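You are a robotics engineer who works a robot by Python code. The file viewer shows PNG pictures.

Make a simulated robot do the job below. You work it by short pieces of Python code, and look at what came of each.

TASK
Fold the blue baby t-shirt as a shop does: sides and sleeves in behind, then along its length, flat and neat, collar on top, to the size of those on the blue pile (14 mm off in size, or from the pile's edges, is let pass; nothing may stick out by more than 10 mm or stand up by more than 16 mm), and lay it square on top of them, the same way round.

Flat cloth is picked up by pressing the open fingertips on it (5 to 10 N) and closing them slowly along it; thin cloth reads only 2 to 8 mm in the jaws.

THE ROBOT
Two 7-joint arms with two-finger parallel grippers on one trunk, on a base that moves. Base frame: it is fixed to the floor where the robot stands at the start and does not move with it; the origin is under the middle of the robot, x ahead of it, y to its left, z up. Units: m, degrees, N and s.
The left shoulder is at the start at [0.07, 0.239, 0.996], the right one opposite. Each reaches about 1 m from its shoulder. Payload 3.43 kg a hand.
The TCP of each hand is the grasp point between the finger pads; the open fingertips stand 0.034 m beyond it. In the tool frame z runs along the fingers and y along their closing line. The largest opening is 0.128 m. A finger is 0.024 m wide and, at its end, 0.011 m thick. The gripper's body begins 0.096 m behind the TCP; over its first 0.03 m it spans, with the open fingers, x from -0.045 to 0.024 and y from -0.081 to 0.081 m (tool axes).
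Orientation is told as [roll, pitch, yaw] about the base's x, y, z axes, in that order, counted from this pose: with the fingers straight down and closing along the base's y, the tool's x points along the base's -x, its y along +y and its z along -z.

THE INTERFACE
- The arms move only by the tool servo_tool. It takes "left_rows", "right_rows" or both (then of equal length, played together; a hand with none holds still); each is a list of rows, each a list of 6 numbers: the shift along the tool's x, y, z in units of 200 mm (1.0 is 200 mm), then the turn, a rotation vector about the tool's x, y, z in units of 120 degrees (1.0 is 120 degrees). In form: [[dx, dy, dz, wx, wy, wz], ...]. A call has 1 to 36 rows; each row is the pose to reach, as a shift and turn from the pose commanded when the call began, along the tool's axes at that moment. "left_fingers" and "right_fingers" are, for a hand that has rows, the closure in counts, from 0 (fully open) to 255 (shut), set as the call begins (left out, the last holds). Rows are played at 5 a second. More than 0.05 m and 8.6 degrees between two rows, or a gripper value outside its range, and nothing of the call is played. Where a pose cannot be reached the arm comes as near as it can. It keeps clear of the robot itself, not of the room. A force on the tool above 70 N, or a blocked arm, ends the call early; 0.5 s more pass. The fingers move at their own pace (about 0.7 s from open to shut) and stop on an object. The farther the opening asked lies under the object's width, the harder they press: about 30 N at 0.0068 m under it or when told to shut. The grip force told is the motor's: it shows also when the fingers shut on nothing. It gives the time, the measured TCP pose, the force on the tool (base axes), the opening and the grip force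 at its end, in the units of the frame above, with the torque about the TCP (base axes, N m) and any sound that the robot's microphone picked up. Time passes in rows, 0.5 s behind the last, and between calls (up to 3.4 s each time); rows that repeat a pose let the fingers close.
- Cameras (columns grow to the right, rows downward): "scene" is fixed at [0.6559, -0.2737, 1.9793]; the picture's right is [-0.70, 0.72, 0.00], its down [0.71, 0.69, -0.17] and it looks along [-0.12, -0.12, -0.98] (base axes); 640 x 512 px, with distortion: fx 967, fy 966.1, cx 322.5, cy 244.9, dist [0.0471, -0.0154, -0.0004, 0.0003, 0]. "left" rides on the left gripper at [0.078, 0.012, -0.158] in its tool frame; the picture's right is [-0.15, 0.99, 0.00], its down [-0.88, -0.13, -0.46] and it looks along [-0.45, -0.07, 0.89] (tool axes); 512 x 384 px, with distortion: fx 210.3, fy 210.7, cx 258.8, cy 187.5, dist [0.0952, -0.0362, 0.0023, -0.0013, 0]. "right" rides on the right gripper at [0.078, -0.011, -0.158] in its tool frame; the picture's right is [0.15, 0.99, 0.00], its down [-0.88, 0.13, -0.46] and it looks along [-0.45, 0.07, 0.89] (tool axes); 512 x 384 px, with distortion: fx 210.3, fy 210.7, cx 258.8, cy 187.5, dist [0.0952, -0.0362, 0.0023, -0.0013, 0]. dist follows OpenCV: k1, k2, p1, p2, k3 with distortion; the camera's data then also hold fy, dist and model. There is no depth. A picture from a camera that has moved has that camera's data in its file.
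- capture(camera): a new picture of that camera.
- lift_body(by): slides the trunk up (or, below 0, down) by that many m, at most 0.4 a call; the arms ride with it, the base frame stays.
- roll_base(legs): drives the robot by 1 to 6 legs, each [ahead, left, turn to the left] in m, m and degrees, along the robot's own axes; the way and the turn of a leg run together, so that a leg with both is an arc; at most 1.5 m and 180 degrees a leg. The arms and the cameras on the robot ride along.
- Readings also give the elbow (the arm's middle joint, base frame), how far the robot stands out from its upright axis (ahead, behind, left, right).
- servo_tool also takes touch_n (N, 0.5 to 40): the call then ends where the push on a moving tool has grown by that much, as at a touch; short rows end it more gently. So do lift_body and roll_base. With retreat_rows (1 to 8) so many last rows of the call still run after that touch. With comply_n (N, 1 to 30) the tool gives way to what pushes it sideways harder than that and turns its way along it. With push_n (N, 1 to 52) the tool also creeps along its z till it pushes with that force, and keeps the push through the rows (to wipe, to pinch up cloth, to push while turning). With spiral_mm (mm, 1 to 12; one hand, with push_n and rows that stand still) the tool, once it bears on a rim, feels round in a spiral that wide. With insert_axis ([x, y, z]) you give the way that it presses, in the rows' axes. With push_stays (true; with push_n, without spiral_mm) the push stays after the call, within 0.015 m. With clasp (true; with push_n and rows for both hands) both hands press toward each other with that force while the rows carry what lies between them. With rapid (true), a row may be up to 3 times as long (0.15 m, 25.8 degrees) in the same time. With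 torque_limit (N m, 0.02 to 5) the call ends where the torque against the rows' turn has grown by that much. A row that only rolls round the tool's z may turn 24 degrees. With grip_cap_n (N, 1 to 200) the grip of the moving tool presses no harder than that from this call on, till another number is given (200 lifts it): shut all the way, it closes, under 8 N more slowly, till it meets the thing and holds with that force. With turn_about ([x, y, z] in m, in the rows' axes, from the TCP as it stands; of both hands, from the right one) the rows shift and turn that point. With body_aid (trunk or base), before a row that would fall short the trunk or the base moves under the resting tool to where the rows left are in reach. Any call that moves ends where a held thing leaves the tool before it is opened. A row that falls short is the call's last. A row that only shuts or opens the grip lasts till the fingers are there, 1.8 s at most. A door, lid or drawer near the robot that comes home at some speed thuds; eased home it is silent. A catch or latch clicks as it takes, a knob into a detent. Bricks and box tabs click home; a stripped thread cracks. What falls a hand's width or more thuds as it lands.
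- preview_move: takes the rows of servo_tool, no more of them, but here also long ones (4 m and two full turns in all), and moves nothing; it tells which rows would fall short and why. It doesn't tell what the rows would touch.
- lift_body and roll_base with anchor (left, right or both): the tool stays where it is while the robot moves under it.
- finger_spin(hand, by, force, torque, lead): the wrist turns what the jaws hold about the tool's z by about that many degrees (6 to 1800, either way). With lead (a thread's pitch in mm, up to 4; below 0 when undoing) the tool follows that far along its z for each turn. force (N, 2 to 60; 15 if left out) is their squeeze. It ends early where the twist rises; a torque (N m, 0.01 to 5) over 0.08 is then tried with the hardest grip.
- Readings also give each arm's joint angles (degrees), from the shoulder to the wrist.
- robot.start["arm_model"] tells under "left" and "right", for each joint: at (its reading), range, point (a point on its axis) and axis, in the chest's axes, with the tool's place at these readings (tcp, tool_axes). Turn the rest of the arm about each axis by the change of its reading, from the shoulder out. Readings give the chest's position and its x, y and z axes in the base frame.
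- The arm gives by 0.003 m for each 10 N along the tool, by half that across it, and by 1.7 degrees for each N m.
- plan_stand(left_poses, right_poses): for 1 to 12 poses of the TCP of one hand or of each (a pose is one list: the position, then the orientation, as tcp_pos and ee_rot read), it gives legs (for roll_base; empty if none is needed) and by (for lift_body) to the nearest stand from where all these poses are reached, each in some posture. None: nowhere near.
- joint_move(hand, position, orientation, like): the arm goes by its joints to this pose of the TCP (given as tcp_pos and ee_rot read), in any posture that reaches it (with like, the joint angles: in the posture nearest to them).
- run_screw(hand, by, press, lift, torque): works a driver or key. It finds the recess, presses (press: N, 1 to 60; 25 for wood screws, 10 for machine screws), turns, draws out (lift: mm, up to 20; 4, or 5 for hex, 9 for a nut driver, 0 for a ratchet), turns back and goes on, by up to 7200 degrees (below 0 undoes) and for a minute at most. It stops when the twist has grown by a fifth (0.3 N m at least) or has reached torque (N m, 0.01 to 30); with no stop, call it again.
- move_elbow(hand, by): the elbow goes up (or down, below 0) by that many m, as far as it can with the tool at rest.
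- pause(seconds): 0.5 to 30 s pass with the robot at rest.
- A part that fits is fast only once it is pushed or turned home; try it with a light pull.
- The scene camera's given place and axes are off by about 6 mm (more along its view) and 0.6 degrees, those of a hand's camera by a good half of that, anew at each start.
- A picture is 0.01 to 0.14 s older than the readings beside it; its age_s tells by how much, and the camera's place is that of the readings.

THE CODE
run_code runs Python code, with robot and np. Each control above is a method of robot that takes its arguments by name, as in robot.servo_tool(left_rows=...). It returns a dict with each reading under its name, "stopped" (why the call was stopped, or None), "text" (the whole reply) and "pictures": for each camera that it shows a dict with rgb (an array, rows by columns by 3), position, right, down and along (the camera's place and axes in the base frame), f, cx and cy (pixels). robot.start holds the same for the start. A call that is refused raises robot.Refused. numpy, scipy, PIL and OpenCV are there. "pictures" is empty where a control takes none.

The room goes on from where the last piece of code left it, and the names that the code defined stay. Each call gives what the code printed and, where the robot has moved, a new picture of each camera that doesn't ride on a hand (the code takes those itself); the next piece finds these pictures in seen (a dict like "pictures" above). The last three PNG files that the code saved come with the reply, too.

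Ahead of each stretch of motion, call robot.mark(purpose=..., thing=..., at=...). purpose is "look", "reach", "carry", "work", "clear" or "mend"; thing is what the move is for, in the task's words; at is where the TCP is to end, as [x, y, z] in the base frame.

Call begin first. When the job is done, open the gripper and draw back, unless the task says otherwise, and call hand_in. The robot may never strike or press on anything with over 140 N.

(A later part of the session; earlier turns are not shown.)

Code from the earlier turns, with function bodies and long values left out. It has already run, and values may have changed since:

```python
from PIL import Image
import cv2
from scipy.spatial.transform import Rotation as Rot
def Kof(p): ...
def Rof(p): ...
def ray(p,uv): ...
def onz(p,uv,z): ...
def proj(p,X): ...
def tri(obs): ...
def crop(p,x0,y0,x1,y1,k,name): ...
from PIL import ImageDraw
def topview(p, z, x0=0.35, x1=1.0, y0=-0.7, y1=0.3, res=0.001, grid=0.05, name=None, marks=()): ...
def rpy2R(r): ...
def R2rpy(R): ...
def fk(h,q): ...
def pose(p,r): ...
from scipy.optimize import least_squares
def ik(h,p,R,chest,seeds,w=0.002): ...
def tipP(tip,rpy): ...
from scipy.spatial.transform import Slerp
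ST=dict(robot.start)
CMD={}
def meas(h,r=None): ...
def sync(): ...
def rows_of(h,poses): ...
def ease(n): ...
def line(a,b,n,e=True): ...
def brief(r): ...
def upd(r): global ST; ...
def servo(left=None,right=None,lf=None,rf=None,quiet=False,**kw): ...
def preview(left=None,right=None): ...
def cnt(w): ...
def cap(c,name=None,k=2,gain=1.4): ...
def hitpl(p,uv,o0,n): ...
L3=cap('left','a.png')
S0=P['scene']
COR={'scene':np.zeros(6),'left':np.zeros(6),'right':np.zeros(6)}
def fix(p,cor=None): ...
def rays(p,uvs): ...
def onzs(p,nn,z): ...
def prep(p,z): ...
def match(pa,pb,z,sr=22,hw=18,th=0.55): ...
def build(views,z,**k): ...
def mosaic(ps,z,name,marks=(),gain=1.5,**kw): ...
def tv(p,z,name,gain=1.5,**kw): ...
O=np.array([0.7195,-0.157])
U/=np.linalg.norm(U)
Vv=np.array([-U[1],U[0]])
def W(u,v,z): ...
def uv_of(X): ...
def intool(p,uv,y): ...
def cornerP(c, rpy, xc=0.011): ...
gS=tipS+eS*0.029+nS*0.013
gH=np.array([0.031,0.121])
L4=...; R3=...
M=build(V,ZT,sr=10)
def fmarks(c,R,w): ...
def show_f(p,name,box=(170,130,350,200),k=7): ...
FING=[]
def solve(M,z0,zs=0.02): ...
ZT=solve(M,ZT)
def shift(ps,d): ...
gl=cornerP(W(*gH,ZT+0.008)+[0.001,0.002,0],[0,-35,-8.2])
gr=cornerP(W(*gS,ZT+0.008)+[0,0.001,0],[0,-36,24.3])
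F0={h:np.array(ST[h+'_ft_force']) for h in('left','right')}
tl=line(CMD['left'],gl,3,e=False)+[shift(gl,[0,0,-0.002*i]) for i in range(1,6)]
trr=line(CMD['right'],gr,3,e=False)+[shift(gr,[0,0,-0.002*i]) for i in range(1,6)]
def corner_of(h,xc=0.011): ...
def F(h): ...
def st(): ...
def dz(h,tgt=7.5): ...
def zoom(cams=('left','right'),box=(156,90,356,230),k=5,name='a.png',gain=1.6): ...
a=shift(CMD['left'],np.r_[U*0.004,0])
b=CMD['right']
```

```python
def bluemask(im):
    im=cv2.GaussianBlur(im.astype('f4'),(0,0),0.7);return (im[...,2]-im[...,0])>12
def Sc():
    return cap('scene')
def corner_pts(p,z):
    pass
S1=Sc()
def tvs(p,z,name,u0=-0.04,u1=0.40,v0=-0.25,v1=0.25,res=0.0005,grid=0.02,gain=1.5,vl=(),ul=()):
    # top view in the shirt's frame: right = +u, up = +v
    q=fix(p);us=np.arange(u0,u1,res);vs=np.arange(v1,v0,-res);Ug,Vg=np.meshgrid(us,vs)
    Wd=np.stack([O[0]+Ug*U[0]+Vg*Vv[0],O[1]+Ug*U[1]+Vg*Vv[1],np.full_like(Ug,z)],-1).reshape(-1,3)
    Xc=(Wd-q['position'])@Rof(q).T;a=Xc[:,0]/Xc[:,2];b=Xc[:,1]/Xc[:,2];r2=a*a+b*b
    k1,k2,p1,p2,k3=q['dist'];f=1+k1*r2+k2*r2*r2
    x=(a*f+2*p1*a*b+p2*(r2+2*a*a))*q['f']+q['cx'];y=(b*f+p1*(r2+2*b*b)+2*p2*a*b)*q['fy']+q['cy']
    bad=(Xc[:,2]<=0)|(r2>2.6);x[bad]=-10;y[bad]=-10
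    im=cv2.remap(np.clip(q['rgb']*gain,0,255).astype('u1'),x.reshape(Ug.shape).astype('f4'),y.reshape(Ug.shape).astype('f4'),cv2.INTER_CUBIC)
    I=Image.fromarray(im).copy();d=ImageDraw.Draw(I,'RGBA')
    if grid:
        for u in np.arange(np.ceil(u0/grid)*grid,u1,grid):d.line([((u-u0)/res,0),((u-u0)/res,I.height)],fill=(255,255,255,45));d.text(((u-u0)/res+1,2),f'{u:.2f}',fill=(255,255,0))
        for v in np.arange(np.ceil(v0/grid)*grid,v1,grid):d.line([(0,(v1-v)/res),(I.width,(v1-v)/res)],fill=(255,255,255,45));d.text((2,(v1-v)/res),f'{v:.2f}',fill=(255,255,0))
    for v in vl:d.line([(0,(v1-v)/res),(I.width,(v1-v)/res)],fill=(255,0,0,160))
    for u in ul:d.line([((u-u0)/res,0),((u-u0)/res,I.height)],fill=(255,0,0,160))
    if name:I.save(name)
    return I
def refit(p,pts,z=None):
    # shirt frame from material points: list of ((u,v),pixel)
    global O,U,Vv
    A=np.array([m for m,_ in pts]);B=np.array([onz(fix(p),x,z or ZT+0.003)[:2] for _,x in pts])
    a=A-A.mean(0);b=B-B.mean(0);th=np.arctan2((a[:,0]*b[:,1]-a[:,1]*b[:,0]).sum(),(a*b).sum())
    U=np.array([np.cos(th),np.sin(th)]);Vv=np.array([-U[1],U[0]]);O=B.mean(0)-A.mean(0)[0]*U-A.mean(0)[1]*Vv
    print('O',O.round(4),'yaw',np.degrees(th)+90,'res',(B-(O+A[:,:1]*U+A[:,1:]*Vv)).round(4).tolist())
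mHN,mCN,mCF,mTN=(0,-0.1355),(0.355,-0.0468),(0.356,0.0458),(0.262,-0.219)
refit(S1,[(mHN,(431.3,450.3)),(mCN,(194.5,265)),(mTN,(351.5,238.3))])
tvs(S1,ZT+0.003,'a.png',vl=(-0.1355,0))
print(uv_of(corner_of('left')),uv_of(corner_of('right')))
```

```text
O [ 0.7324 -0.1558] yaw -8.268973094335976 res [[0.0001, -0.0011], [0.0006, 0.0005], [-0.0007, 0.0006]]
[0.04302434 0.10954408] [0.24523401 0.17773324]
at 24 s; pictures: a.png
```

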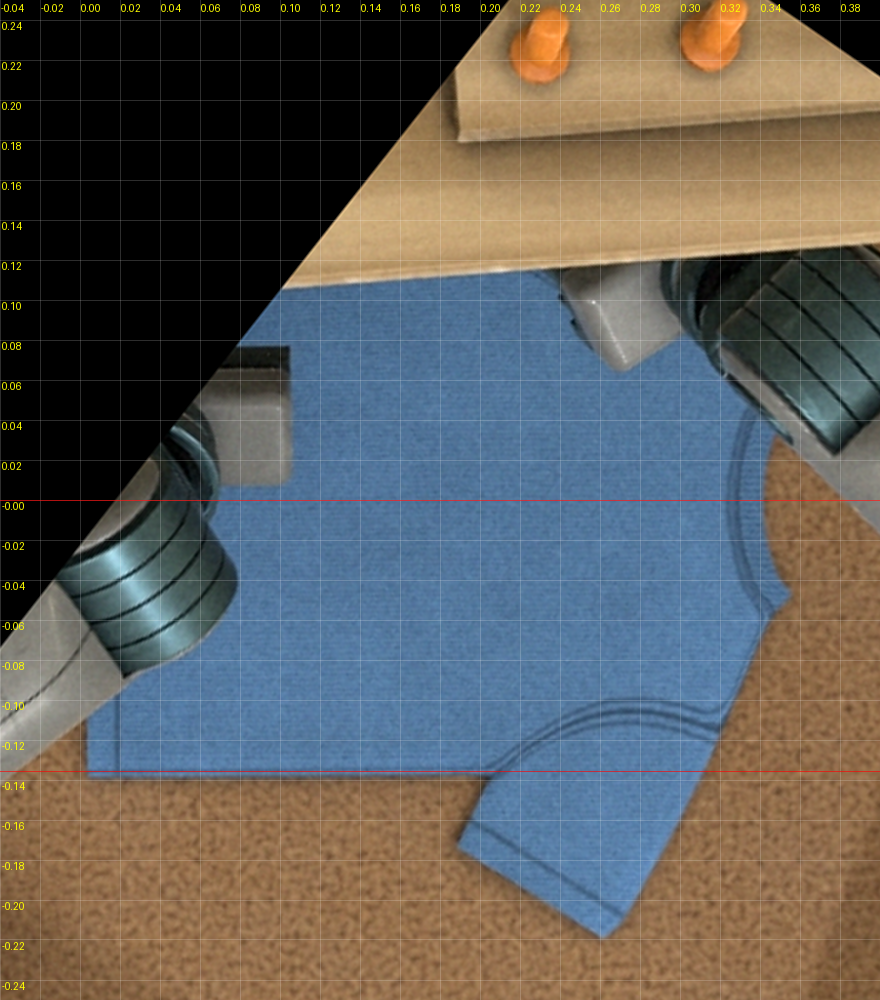

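```python
O=O+np.array([-0.0005,-0.0015])
def arc(h,ths,u,vf,sgn,d0,d1,zs,ze,rp0,rp1,sag=0.08,thmax=180):
    # path of the lowest fingertip edge round the fold line v=vf; sgn=+1: starts on the far side
    out=[];sl=Slerp([0,1],Rot.from_matrix([rpy2R(rp0),rpy2R(rp1)]))
    for th in ths:
        s=th/180;rho=(d0+(d1-d0)*s)*(1-sag*np.sin(np.radians(th)))
        k=min(1,th/thmax)
        out.append(cornerP(W(u,vf+sgn*rho*np.cos(np.radians(th)),zs+(ze-zs)*s+rho*np.sin(np.radians(th))),sl(k).as_matrix()))
    return out
ths=np.array([5,14,25,37,50,63,76,89,100,108])
AL=lambda t:arc('left',t,0.042,0.070,1,0.040,0.046,0.802,0.812,[0,-35,-8.2],[0,-60,-8.2],sag=0.0,thmax=150)
AR=lambda t:arc('right',t,0.244,0.070,1,0.108,0.112,0.803,0.812,[0,-36,24.3],[0,-60,-6],sag=0.08,thmax=150)
full=np.r_[ths,120,135,150,165]
r=preview(left=AL(full),right=AR(full))
for p,R in AR(full)[:6]:print((p-R[:,2]*0.236).round(3),end=' ')
if 'every row' in r['text']:
    robot.mark(purpose='work',thing='fold the far side and sleeve of the blue baby t-shirt in',at=list(map(float,AR([165])[0][0])))
    servo(left=AL(ths),right=AR(ths));st()
    cap('left','a.png');cap('right','b.png')
```

```text
every row is in reach
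[ 0.731 -0.484  1.035] [ 0.72  -0.48   1.048] [ 0.703 -0.474  1.063] [ 0.682 -0.467  1.076] [ 0.656 -0.458  1.086] [ 0.628 -0.448  1.092] t 26.9 stopped None
  left [0.7617, -0.2041, 0.8787] [-0.1, -52.8, -8.2] F [1.5, 0.5, -2.4] w 0.0024 g 8.2 q [110.1, 15.8, -113.2, 99.9, 49.3, -61.5, 94.1] el [0.468, 0.129, 1.129]
  right [0.7144, -0.4055, 0.9349] [-2.1, -53.2, 4.1] F [0.0, -0.2, 0.1] w 0.0032 g 6.9 q [99.5, 45.4, -88.7, 117.8, -131.6, 77.8, -106.0] el [0.392, -0.721, 1.05]
  chest [0.0049, -0.2017, 0.9959] ["left joints allow a turn about the tool's z of: [290.0, -160.0]", "right joints allow a turn about the tool's z of: [330.0, -100.0]"]
{'left': ([1.5, -0.3, -1.1], 0.0024, 8.2, [0.7819, -0.2071, 0.8494]), 'right': ([0.0, 0.0, -0.8], 0.0032, 6.9, [0.7351, -0.4053, 0.9057])} None
at 27 s; pictures: scene, a.png, b.png
```

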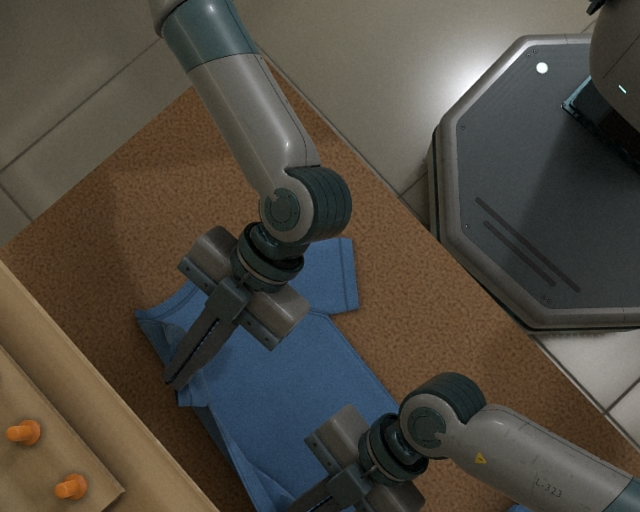

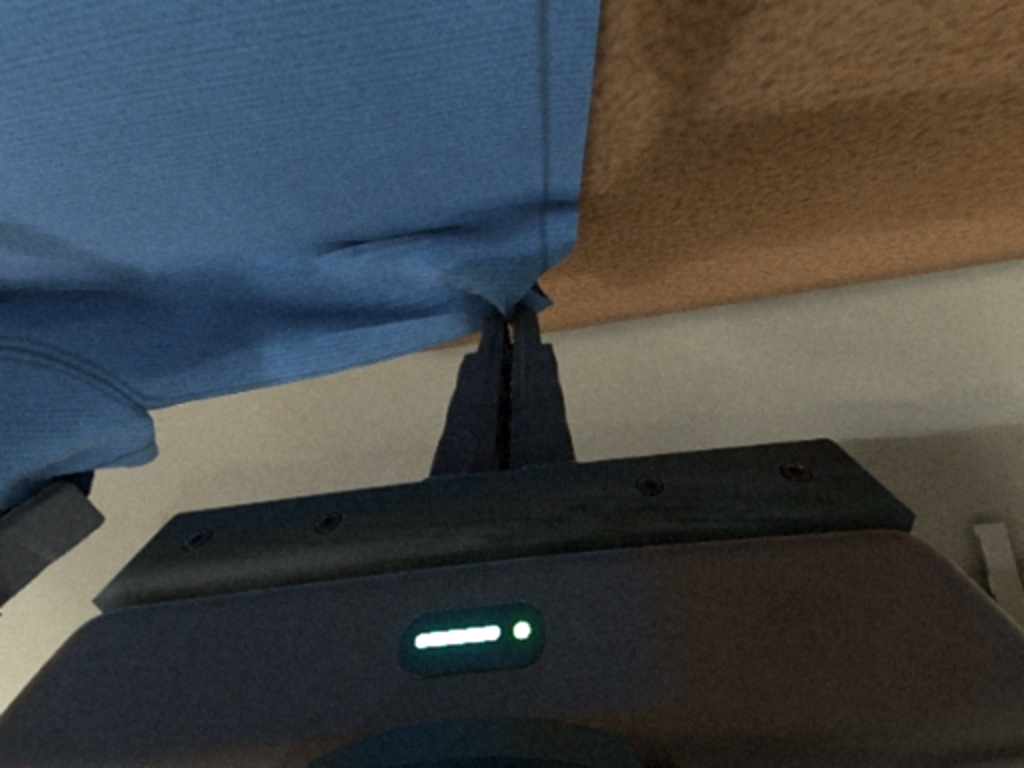

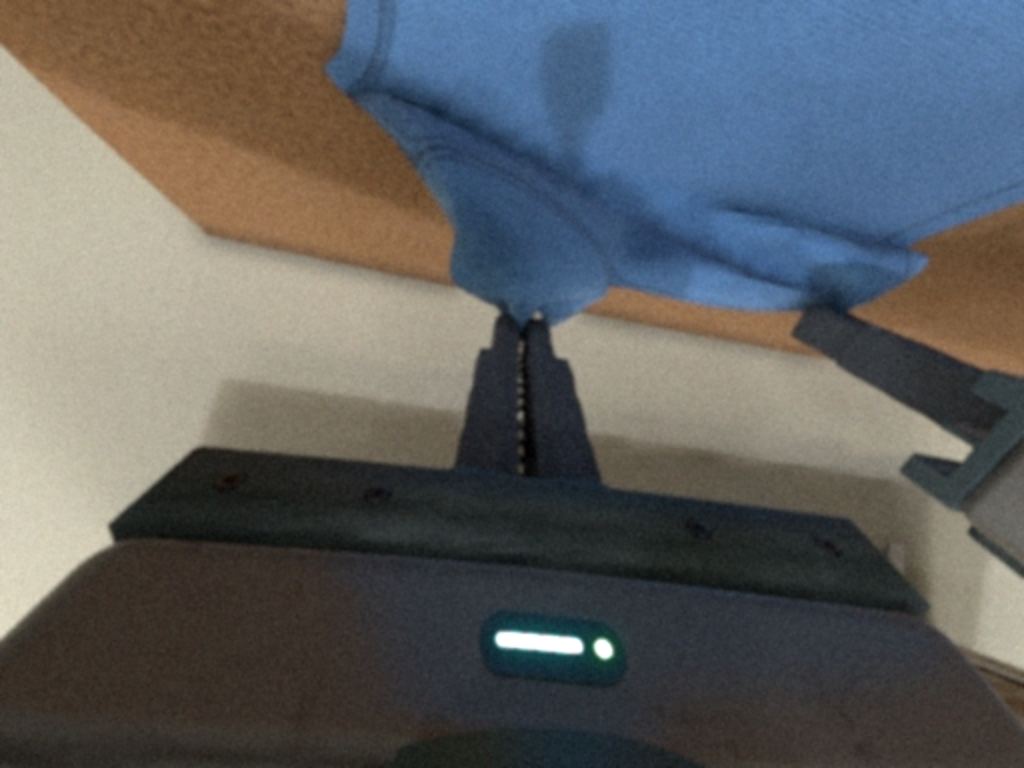

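```python
ths=np.array([118,129,140,150,158,163])
servo(left=AL(ths),right=AR(ths));st()
print(uv_of(corner_of('left')),uv_of(corner_of('right')))
S2=Sc();tvs(S2,ZT+0.006,'c.png',vl=(-0.1355,0.073),v1=0.14)
cap('left','a.png');cap('right','b.png');
```

```text
t 28.9 stopped None
  left [0.7285, -0.1994, 0.8506] [0.2, -59.8, -8.5] F [1.5, 1.1, -1.7] w 0.0024 g 7.1 q [106.9, 17.1, -115.3, 109.7, 33.8, -68.9, 106.2] el [0.473, 0.138, 1.104]
  right [0.6388, -0.3915, 0.8703] [0.0, -59.8, -6.0] F [-0.1, -0.2, 0.5] w 0.0032 g 6.5 q [92.7, 42.9, -94.3, 134.3, -149.8, 95.0, -83.5] el [0.408, -0.706, 1.01]
  chest [0.0046, -0.2015, 0.9956] ["left joints allow a turn about the tool's z of: [310.0, -160.0]", "right joints allow a turn about the tool's z of: [290.0, -130.0]"]
{'left': ([1.5, 0.3, -0.4], 0.0024, 7.1, [0.7521, -0.2028, 0.824]), 'right': ([-0.1, 0.0, -0.4], 0.0032, 6.5, [0.6625, -0.394, 0.8437])} None
[0.04210062 0.02650069] [ 0.24418239 -0.03465769]
at 29 s; pictures: scene, c.png, a.png, b.png
```

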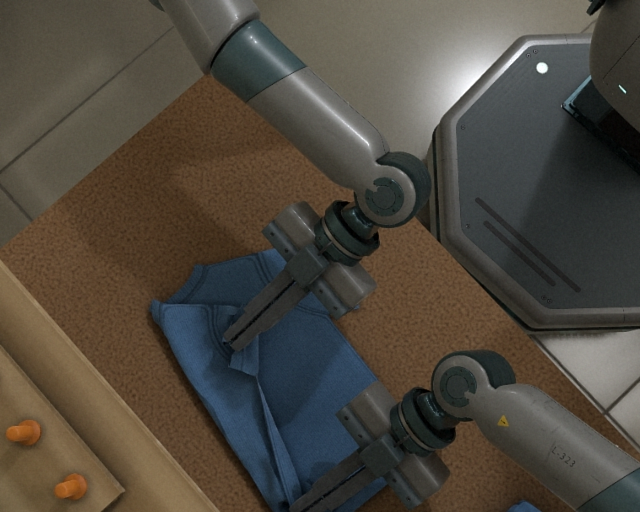

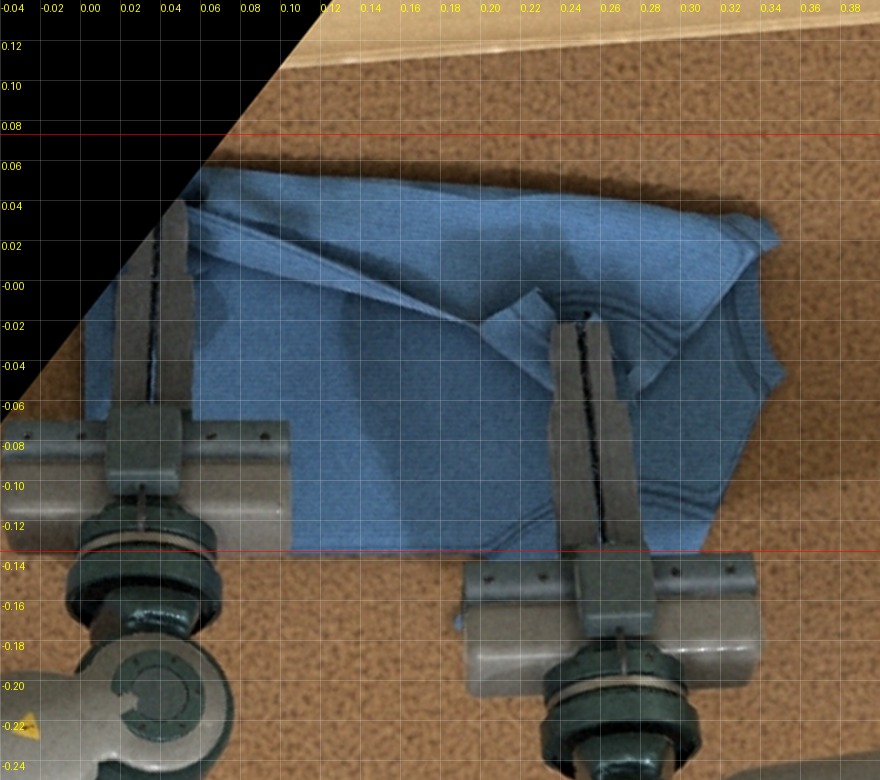

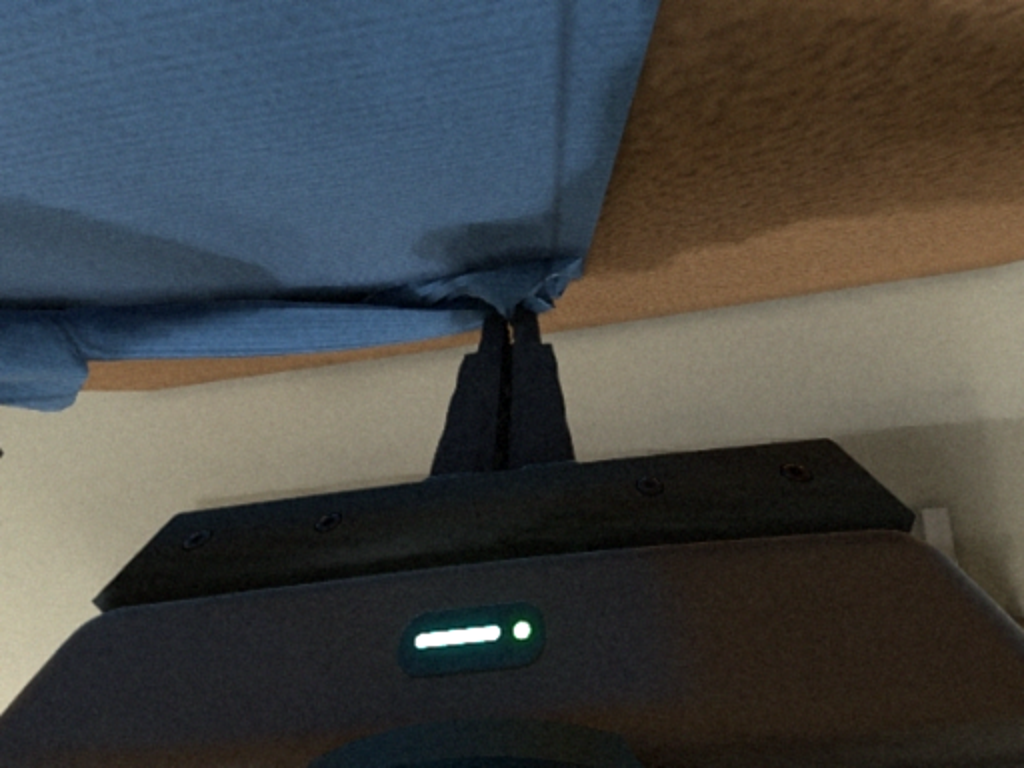

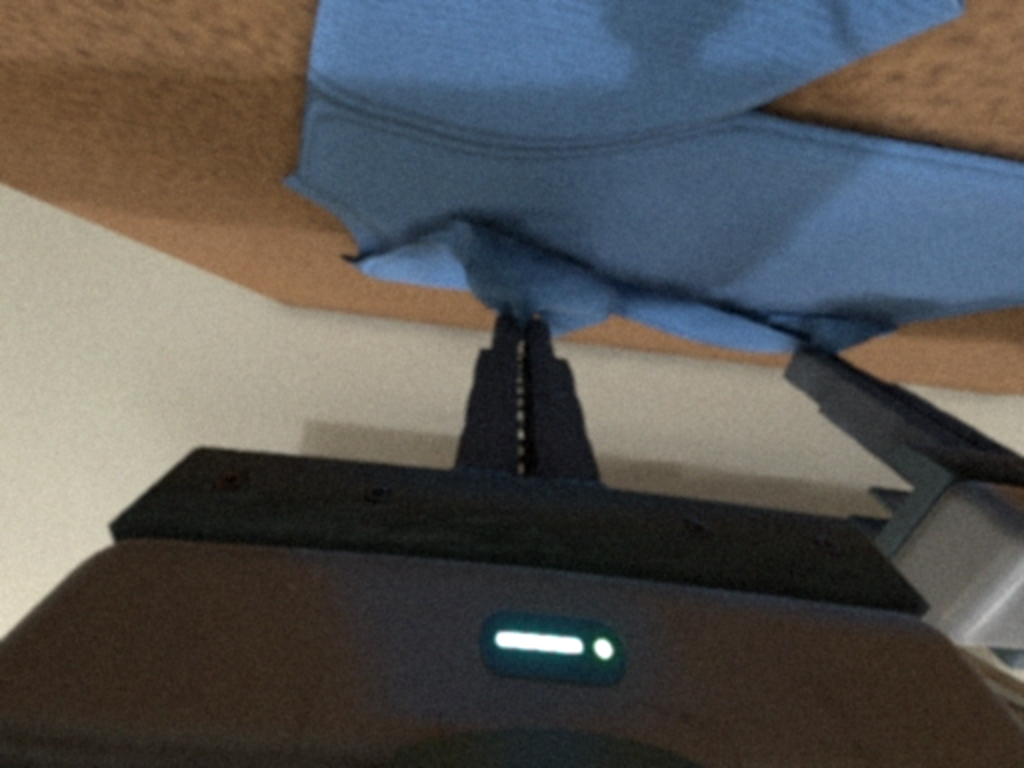

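```python
def CP(u,v,z,rp): return cornerP(W(u,v,z),rp)
a=CP(0.042,0.048,0.830,[0,-62,-8.2]);b=CP(0.244,0.018,0.858,[0,-62,-6])
servo(left=line(CMD['left'],a,6),right=line(CMD['right'],b,6),quiet=True);st()
S2=Sc();tvs(S2,ZT+0.006,'c.png',vl=(-0.1355,0.073),v1=0.14)
cap('left','a.png');cap('right','b.png');
```

```text
{'left': ([0.6, 0.4, -1.8], 0.0024, 7.5, [0.7726, -0.2055, 0.8293]), 'right': ([-1.1, 0.0, -0.8], 0.0032, 6.0, [0.7143, -0.4015, 0.8576])} None
at 31 s; pictures: scene, c.png, a.png, b.png
```

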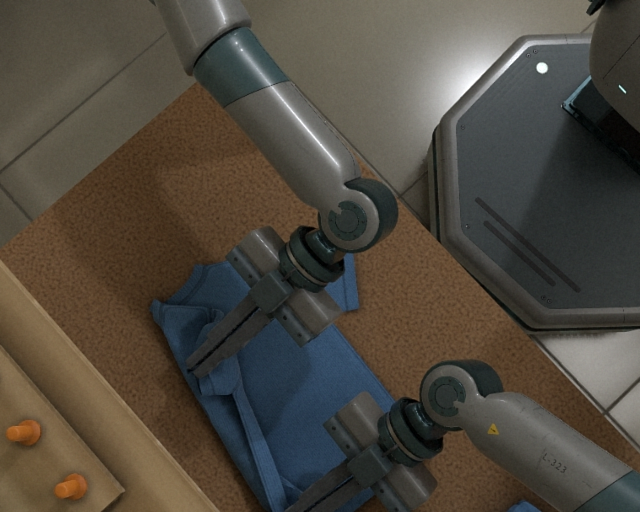

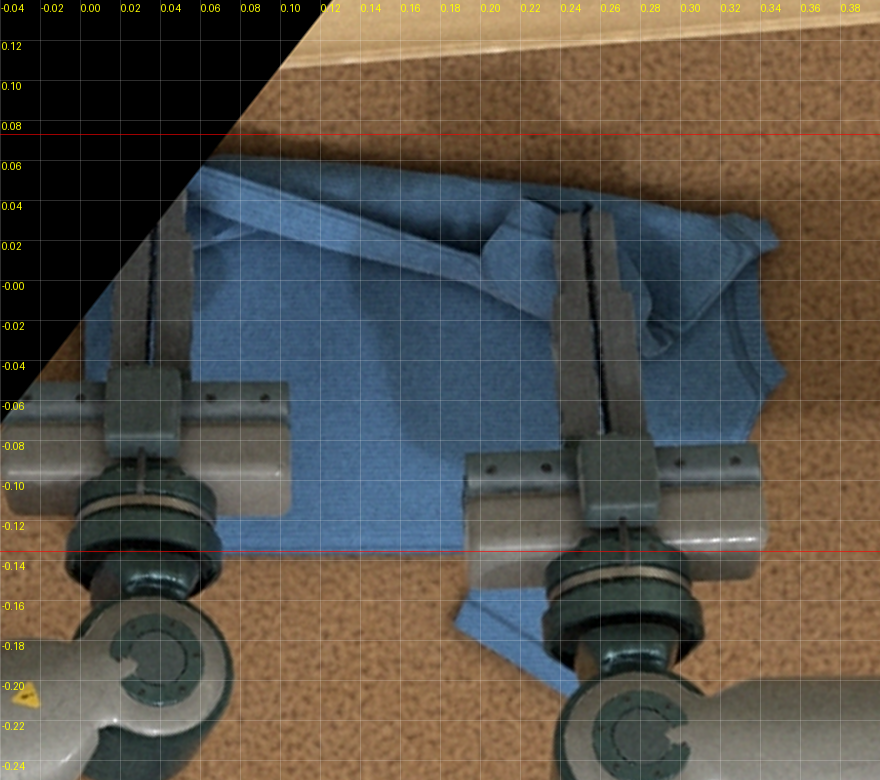

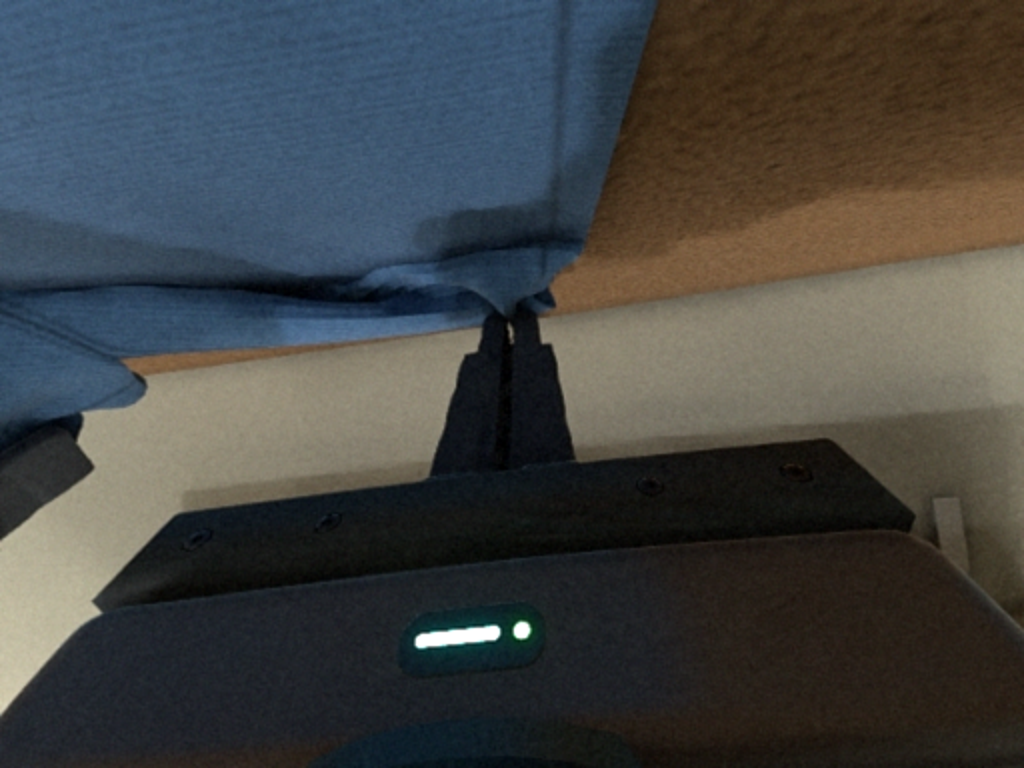

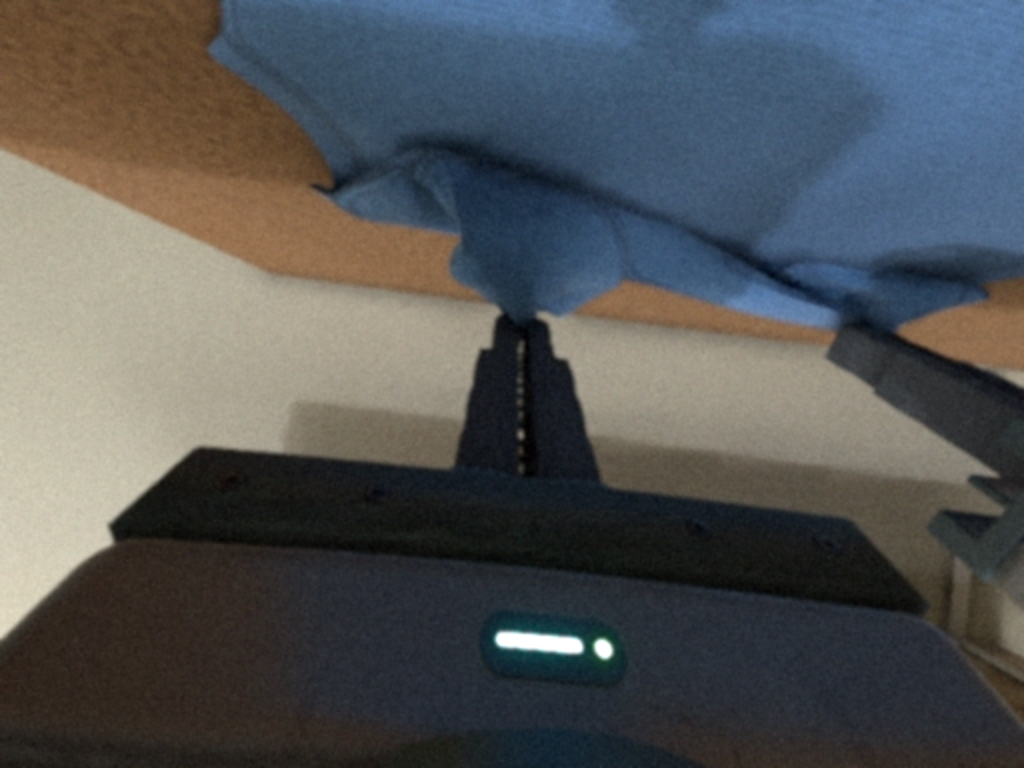

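```python
from scipy.interpolate import PchipInterpolator
def spline(start,keys,n,e=True):
    ps=[start]+keys;Pp=np.array([p for p,_ in ps]);d=np.linalg.norm(np.diff(Pp,axis=0),axis=1)
    ang=np.array([Rot.from_matrix(a[1].T@b[1]).magnitude() for a,b in zip(ps,ps[1:])])
    s=np.r_[0,np.cumsum(d+0.15*ang+1e-5)];s/=s[-1]
    f=PchipInterpolator(s,Pp);sl=Slerp(s,Rot.from_matrix([R for _,R in ps]))
    ts=ease(n) if e else np.arange(1,n+1)/n
    return [(f(min(t,1)),sl(min(t,1)).as_matrix()) for t in ts]
kl=[CP(0.042,0.072,0.842,[0,-56,-8.2]),CP(0.042,0.095,0.836,[0,-50,-8.2]),CP(0.042,0.109,0.822,[0,-46,-8.2])]
kr=[CP(0.244,0.06,0.895,[0,-57,0]),CP(0.244,0.12,0.89,[0,-51,10]),CP(0.244,0.166,0.852,[0,-47,18])]
tl=spline(CMD['left'],kl,11);trr=spline(CMD['right'],kr,11)
print([(p-R[:,2]*0.236).round(3).tolist() for p,R in trr[-3:]])
robot.mark(purpose='mend',thing='far side crease of the blue baby t-shirt',at=list(map(float,trr[-1][0])))
servo(left=tl,right=trr,quiet=True);st()
S2=Sc();tvs(S2,ZT+0.004,'c.png',vl=(-0.1355,0.073),v1=0.14)
cap('left','a.png');cap('right','b.png');
```

```text
[[0.654, -0.47, 1.06], [0.669, -0.476, 1.051], [0.68, -0.481, 1.044]]
{'left': ([0.9, 0.2, -0.7], 0.0024, 7.3, [0.8336, -0.2147, 0.8214]), 'right': ([-0.1, 0.0, 0.0], 0.0032, 6.2, [0.8613, -0.4233, 0.8513])} None
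at 34 s; pictures: scene, c.png, a.png, b.png
```

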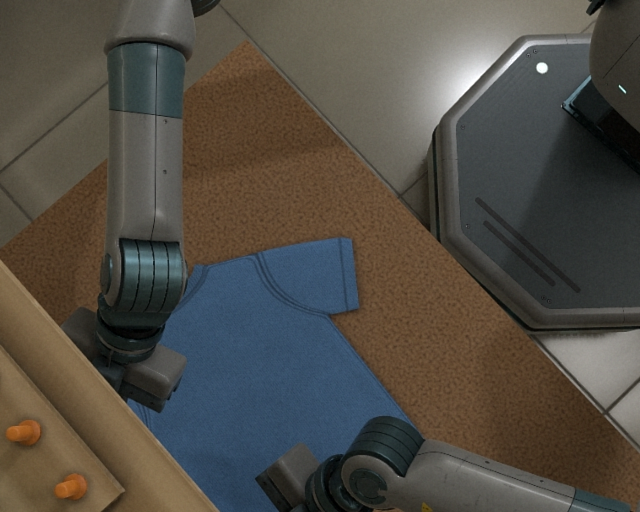

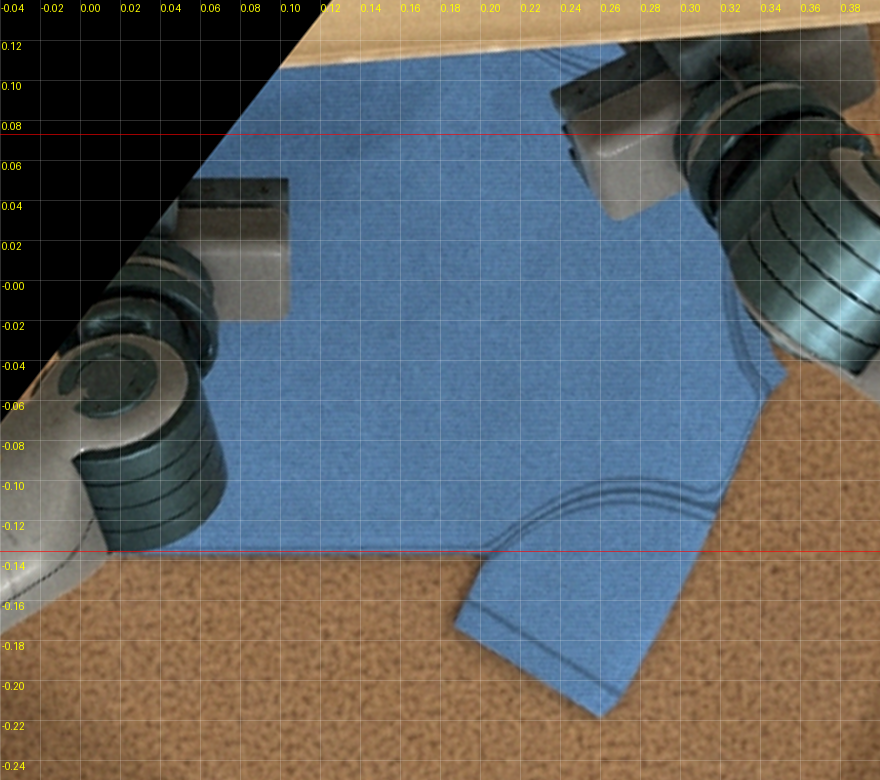

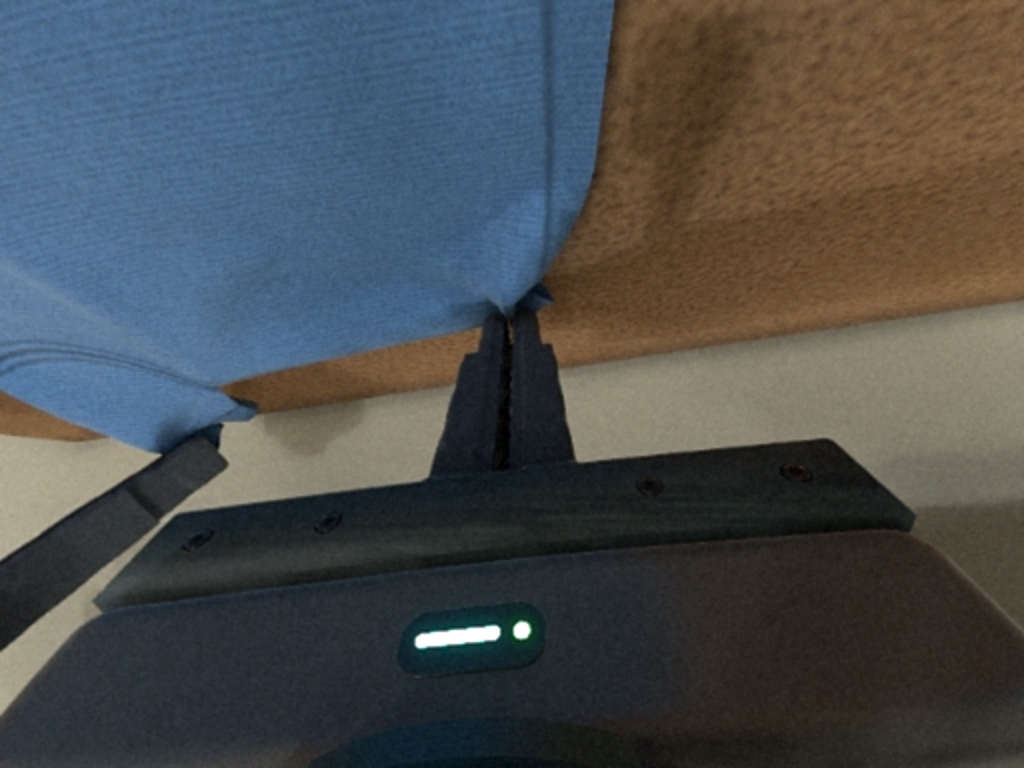

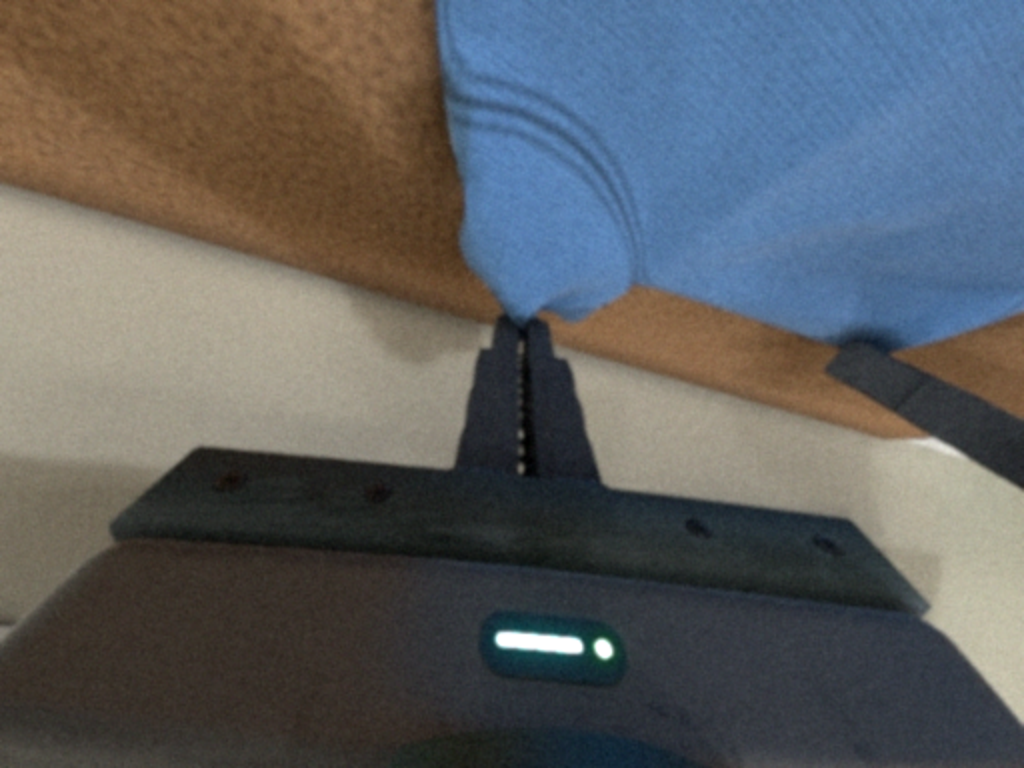

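```python
Z=ZT
kl=[CP(0.043,0.096,Z+0.029,[0,-49,-8.2]),CP(0.044,0.078,Z+0.029,[0,-54,-8.2]),CP(0.045,0.060,Z+0.021,[0,-58,-8.2])]
kr=[CP(0.246,0.135,Z+0.073,[0,-50,16]),CP(0.248,0.105,Z+0.078,[0,-53,14]),CP(0.249,0.072,Z+0.067,[0,-56,11]),CP(0.25,0.04,Z+0.042,[0,-58,8])]
tl=spline(CMD['left'],kl,12);trr=spline(CMD['right'],kr,12)
robot.mark(purpose='work',thing='fold the far side and sleeve of the blue baby t-shirt in',at=list(map(float,trr[-1][0])))
servo(left=tl,right=trr,quiet=True);st()
S2=Sc();tvs(S2,ZT+0.006,'c.png',vl=(-0.1355,0.073),v1=0.14)
cap('left','a.png');cap('right','b.png');
```

```text
{'left': ([1.5, 0.2, -1.0], 0.0024, 7.7, [0.7845, -0.2101, 0.8194]), 'right': ([-0.1, 0.0, 0.4], 0.0032, 6.2, [0.7356, -0.4108, 0.8414])} None
at 37 s; pictures: scene, c.png, a.png, b.png
```

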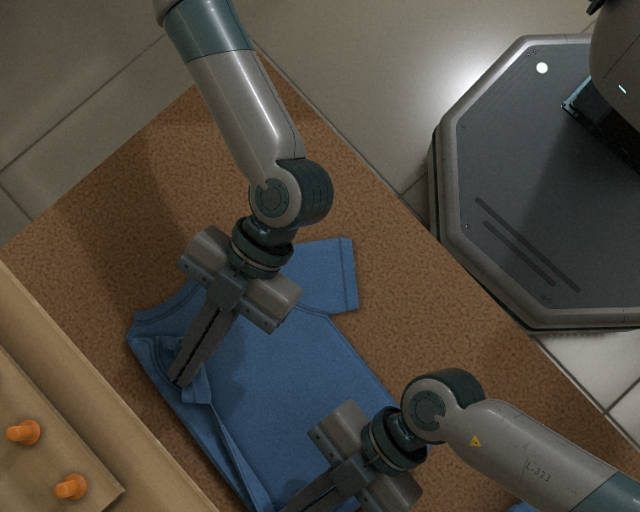

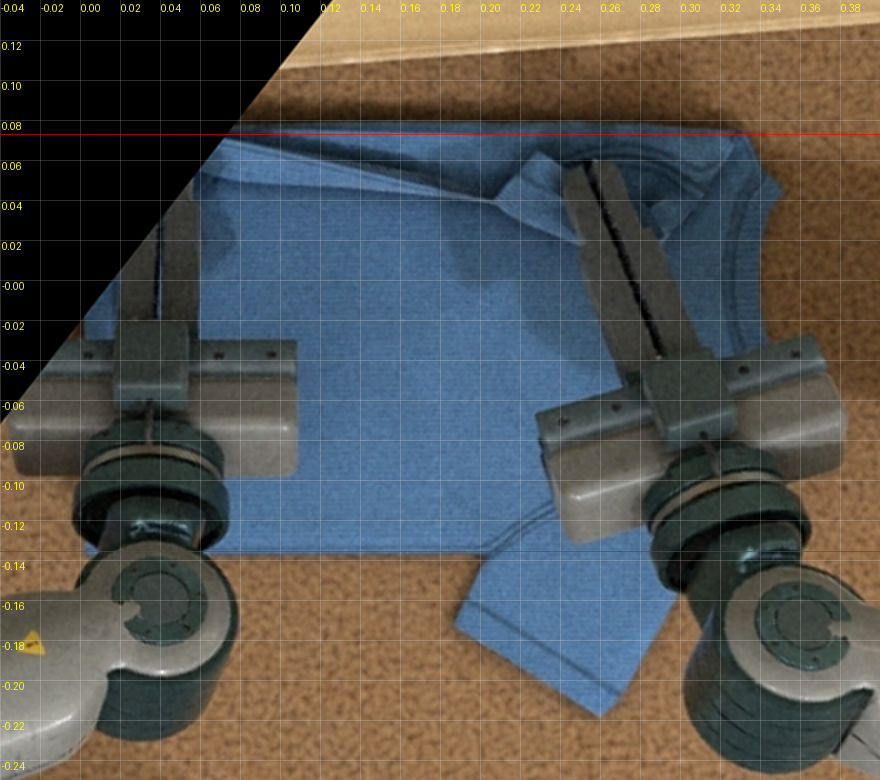

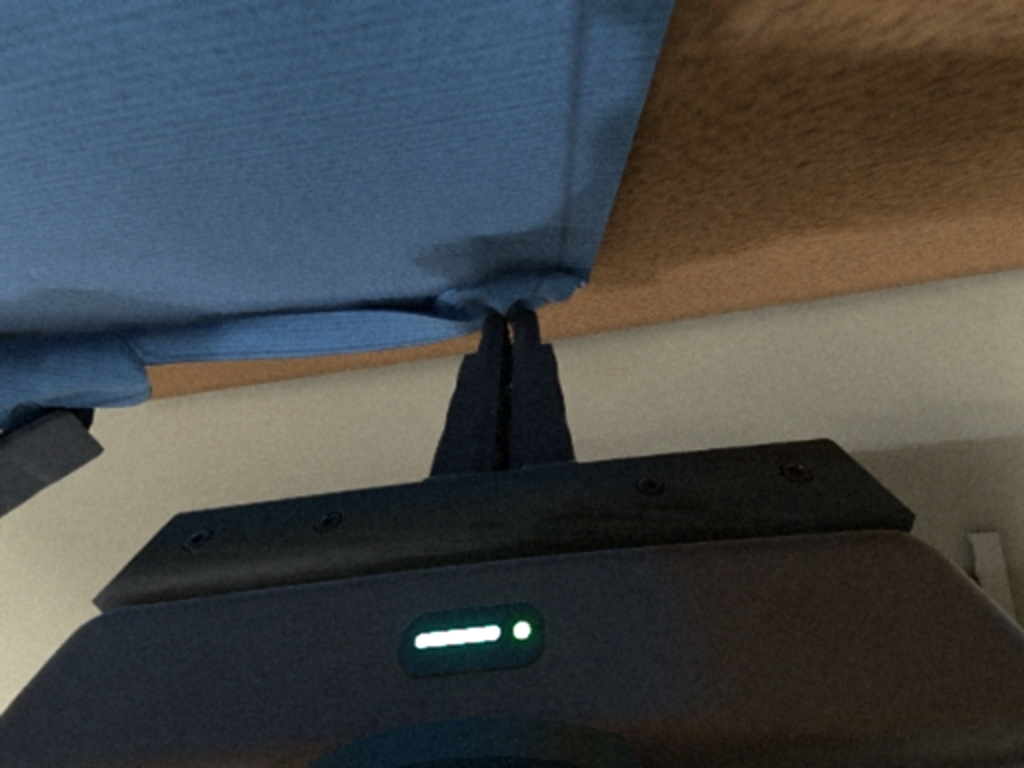

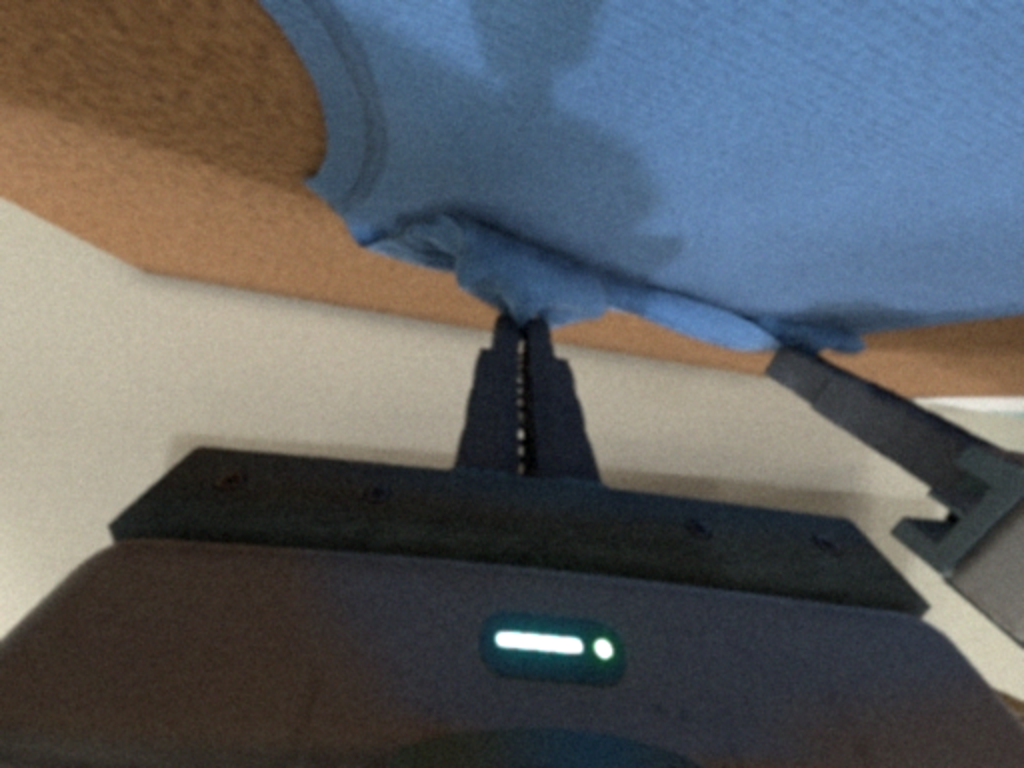

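```python
kl=[CP(0.045,0.049,Z+0.014,[0,-55,-8.2])]
kr=[CP(0.25,0.026,Z+0.036,[0,-56,4]),CP(0.25,0.016,Z+0.02,[0,-53,0])]
tl=spline(CMD['left'],kl,4);trr=spline(CMD['right'],kr,4)
servo(left=tl,right=trr,quiet=True);st()
S2=Sc();I1=tvs(S2,ZT+0.006,None,vl=(-0.1355,0.073),v1=0.12,v0=-0.1)
I1.save('c.png');zoom(box=(106,70,406,230),k=4)
```

```text
{'left': ([1.3, 0.0, -0.5], 0.0024, 7.8, [0.7738, -0.209, 0.8124]), 'right': ([-0.2, -0.6, -0.6], 0.0032, 6.8, [0.7118, -0.4069, 0.8193])} None
at 38 s; pictures: scene, c.png, a.png
```

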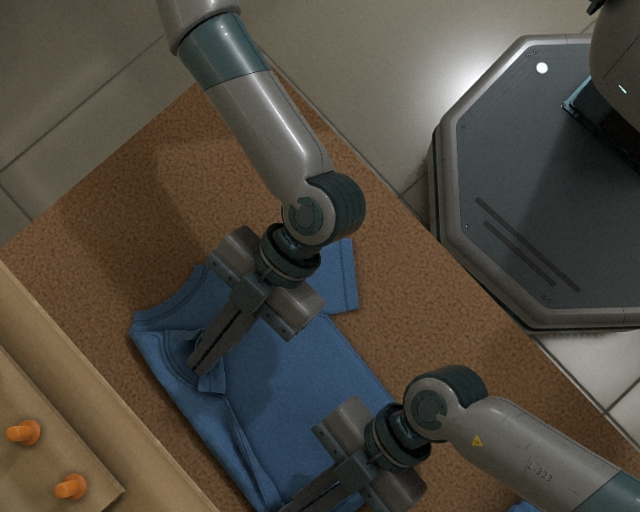

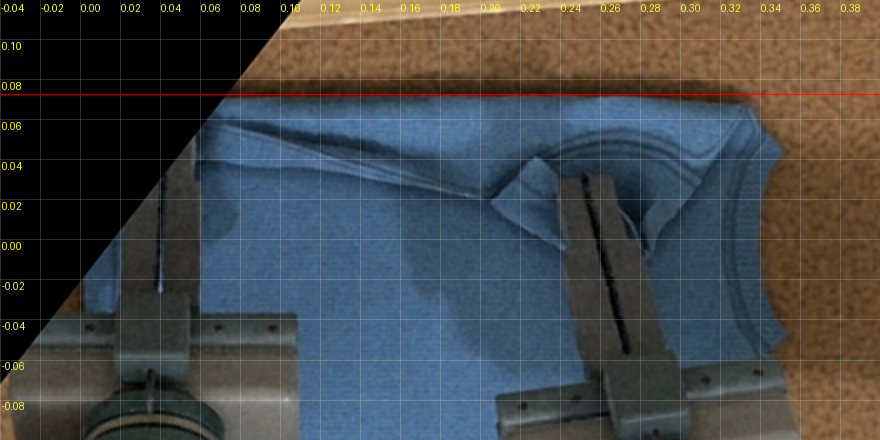

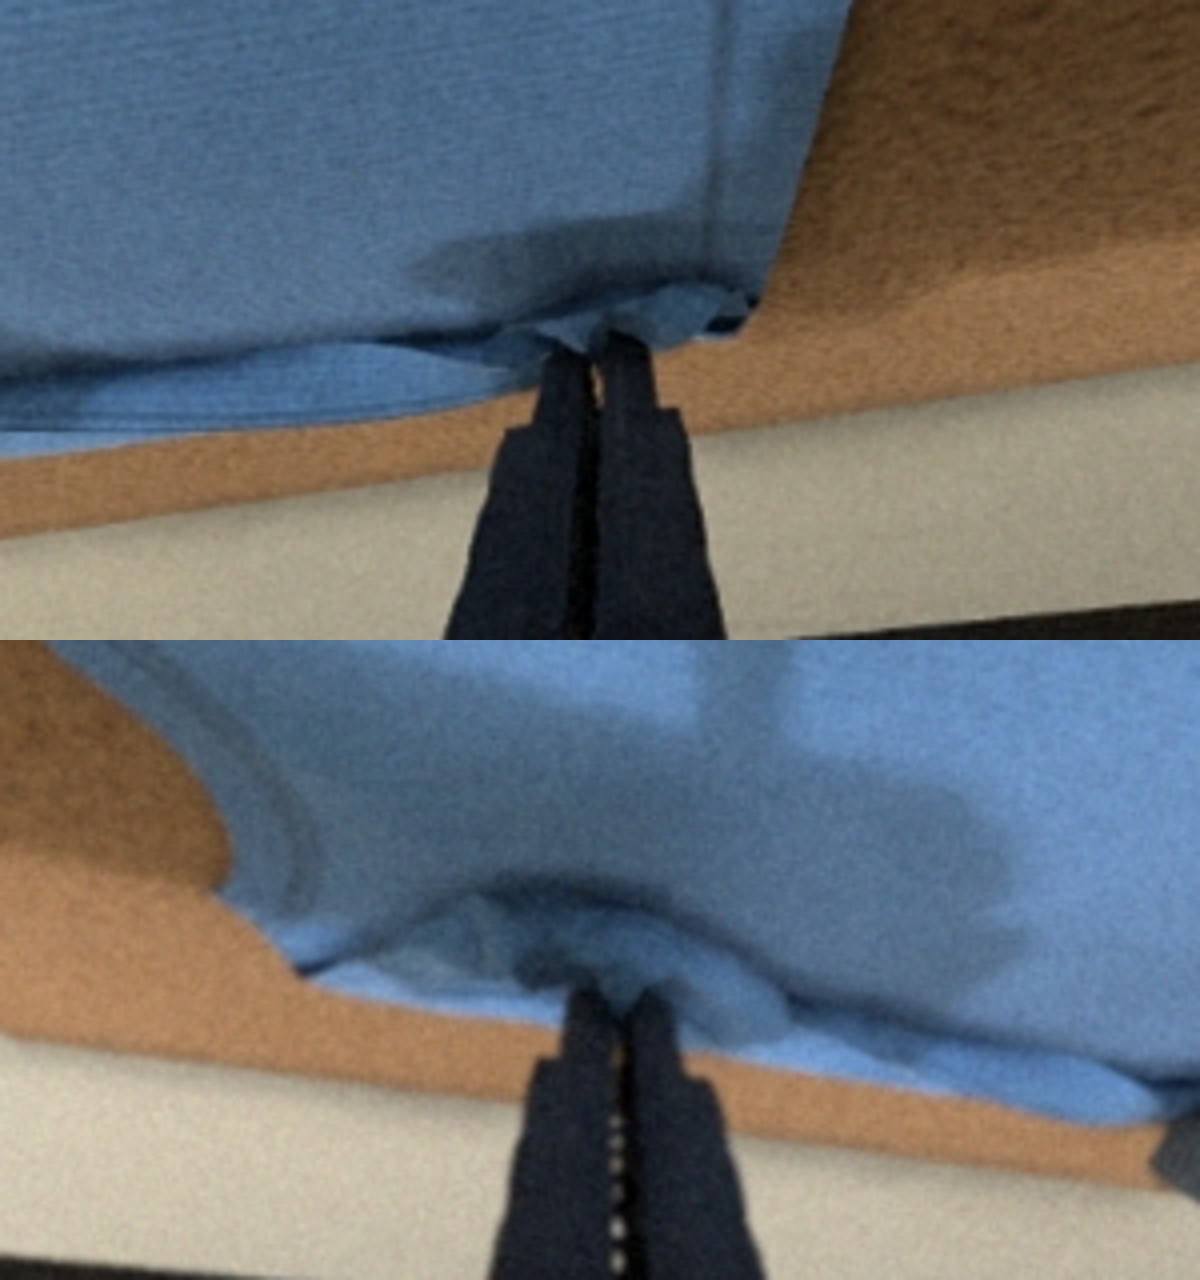

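```python
robot.mark(purpose='work',thing='smooth the far flap of the blue baby t-shirt',at=list(map(float,CP(0.235,-0.03,Z+0.012,[0,-50,-8])[0])))
tl=[CP(0.045,0.049,Z+0.013,[0,-55,-8.2]),CP(0.045,0.048,Z+0.011,[0,-54,-8.2])];trr=[CP(0.25,0.016,Z+0.017,[0,-53,0]),CP(0.25,0.015,Z+0.013,[0,-52,-1])]
tl+=line(tl[-1],CP(0.043,0.02,Z+0.010,[0,-52,-8.2]),5);trr+=line(trr[-1],CP(0.24,-0.02,Z+0.012,[0,-50,-6]),5)
servo(left=tl,right=trr,lf=cnt(0.02),rf=cnt(0.024),quiet=True);st()
S2=Sc();I1=tvs(S2,ZT+0.006,None,vl=(-0.1355,0.073),v1=0.12,v0=-0.16)
I1.save('c.png');zoom(box=(106,70,406,230),k=4)
```

```text
{'left': ([1.3, 0.3, -1.7], 0.0206, 0.0, [0.7452, -0.2029, 0.8087]), 'right': ([0.0, -0.1, -0.5], 0.0241, 0.2, [0.6773, -0.3924, 0.8114])} None
at 40 s; pictures: scene, c.png, a.png
```

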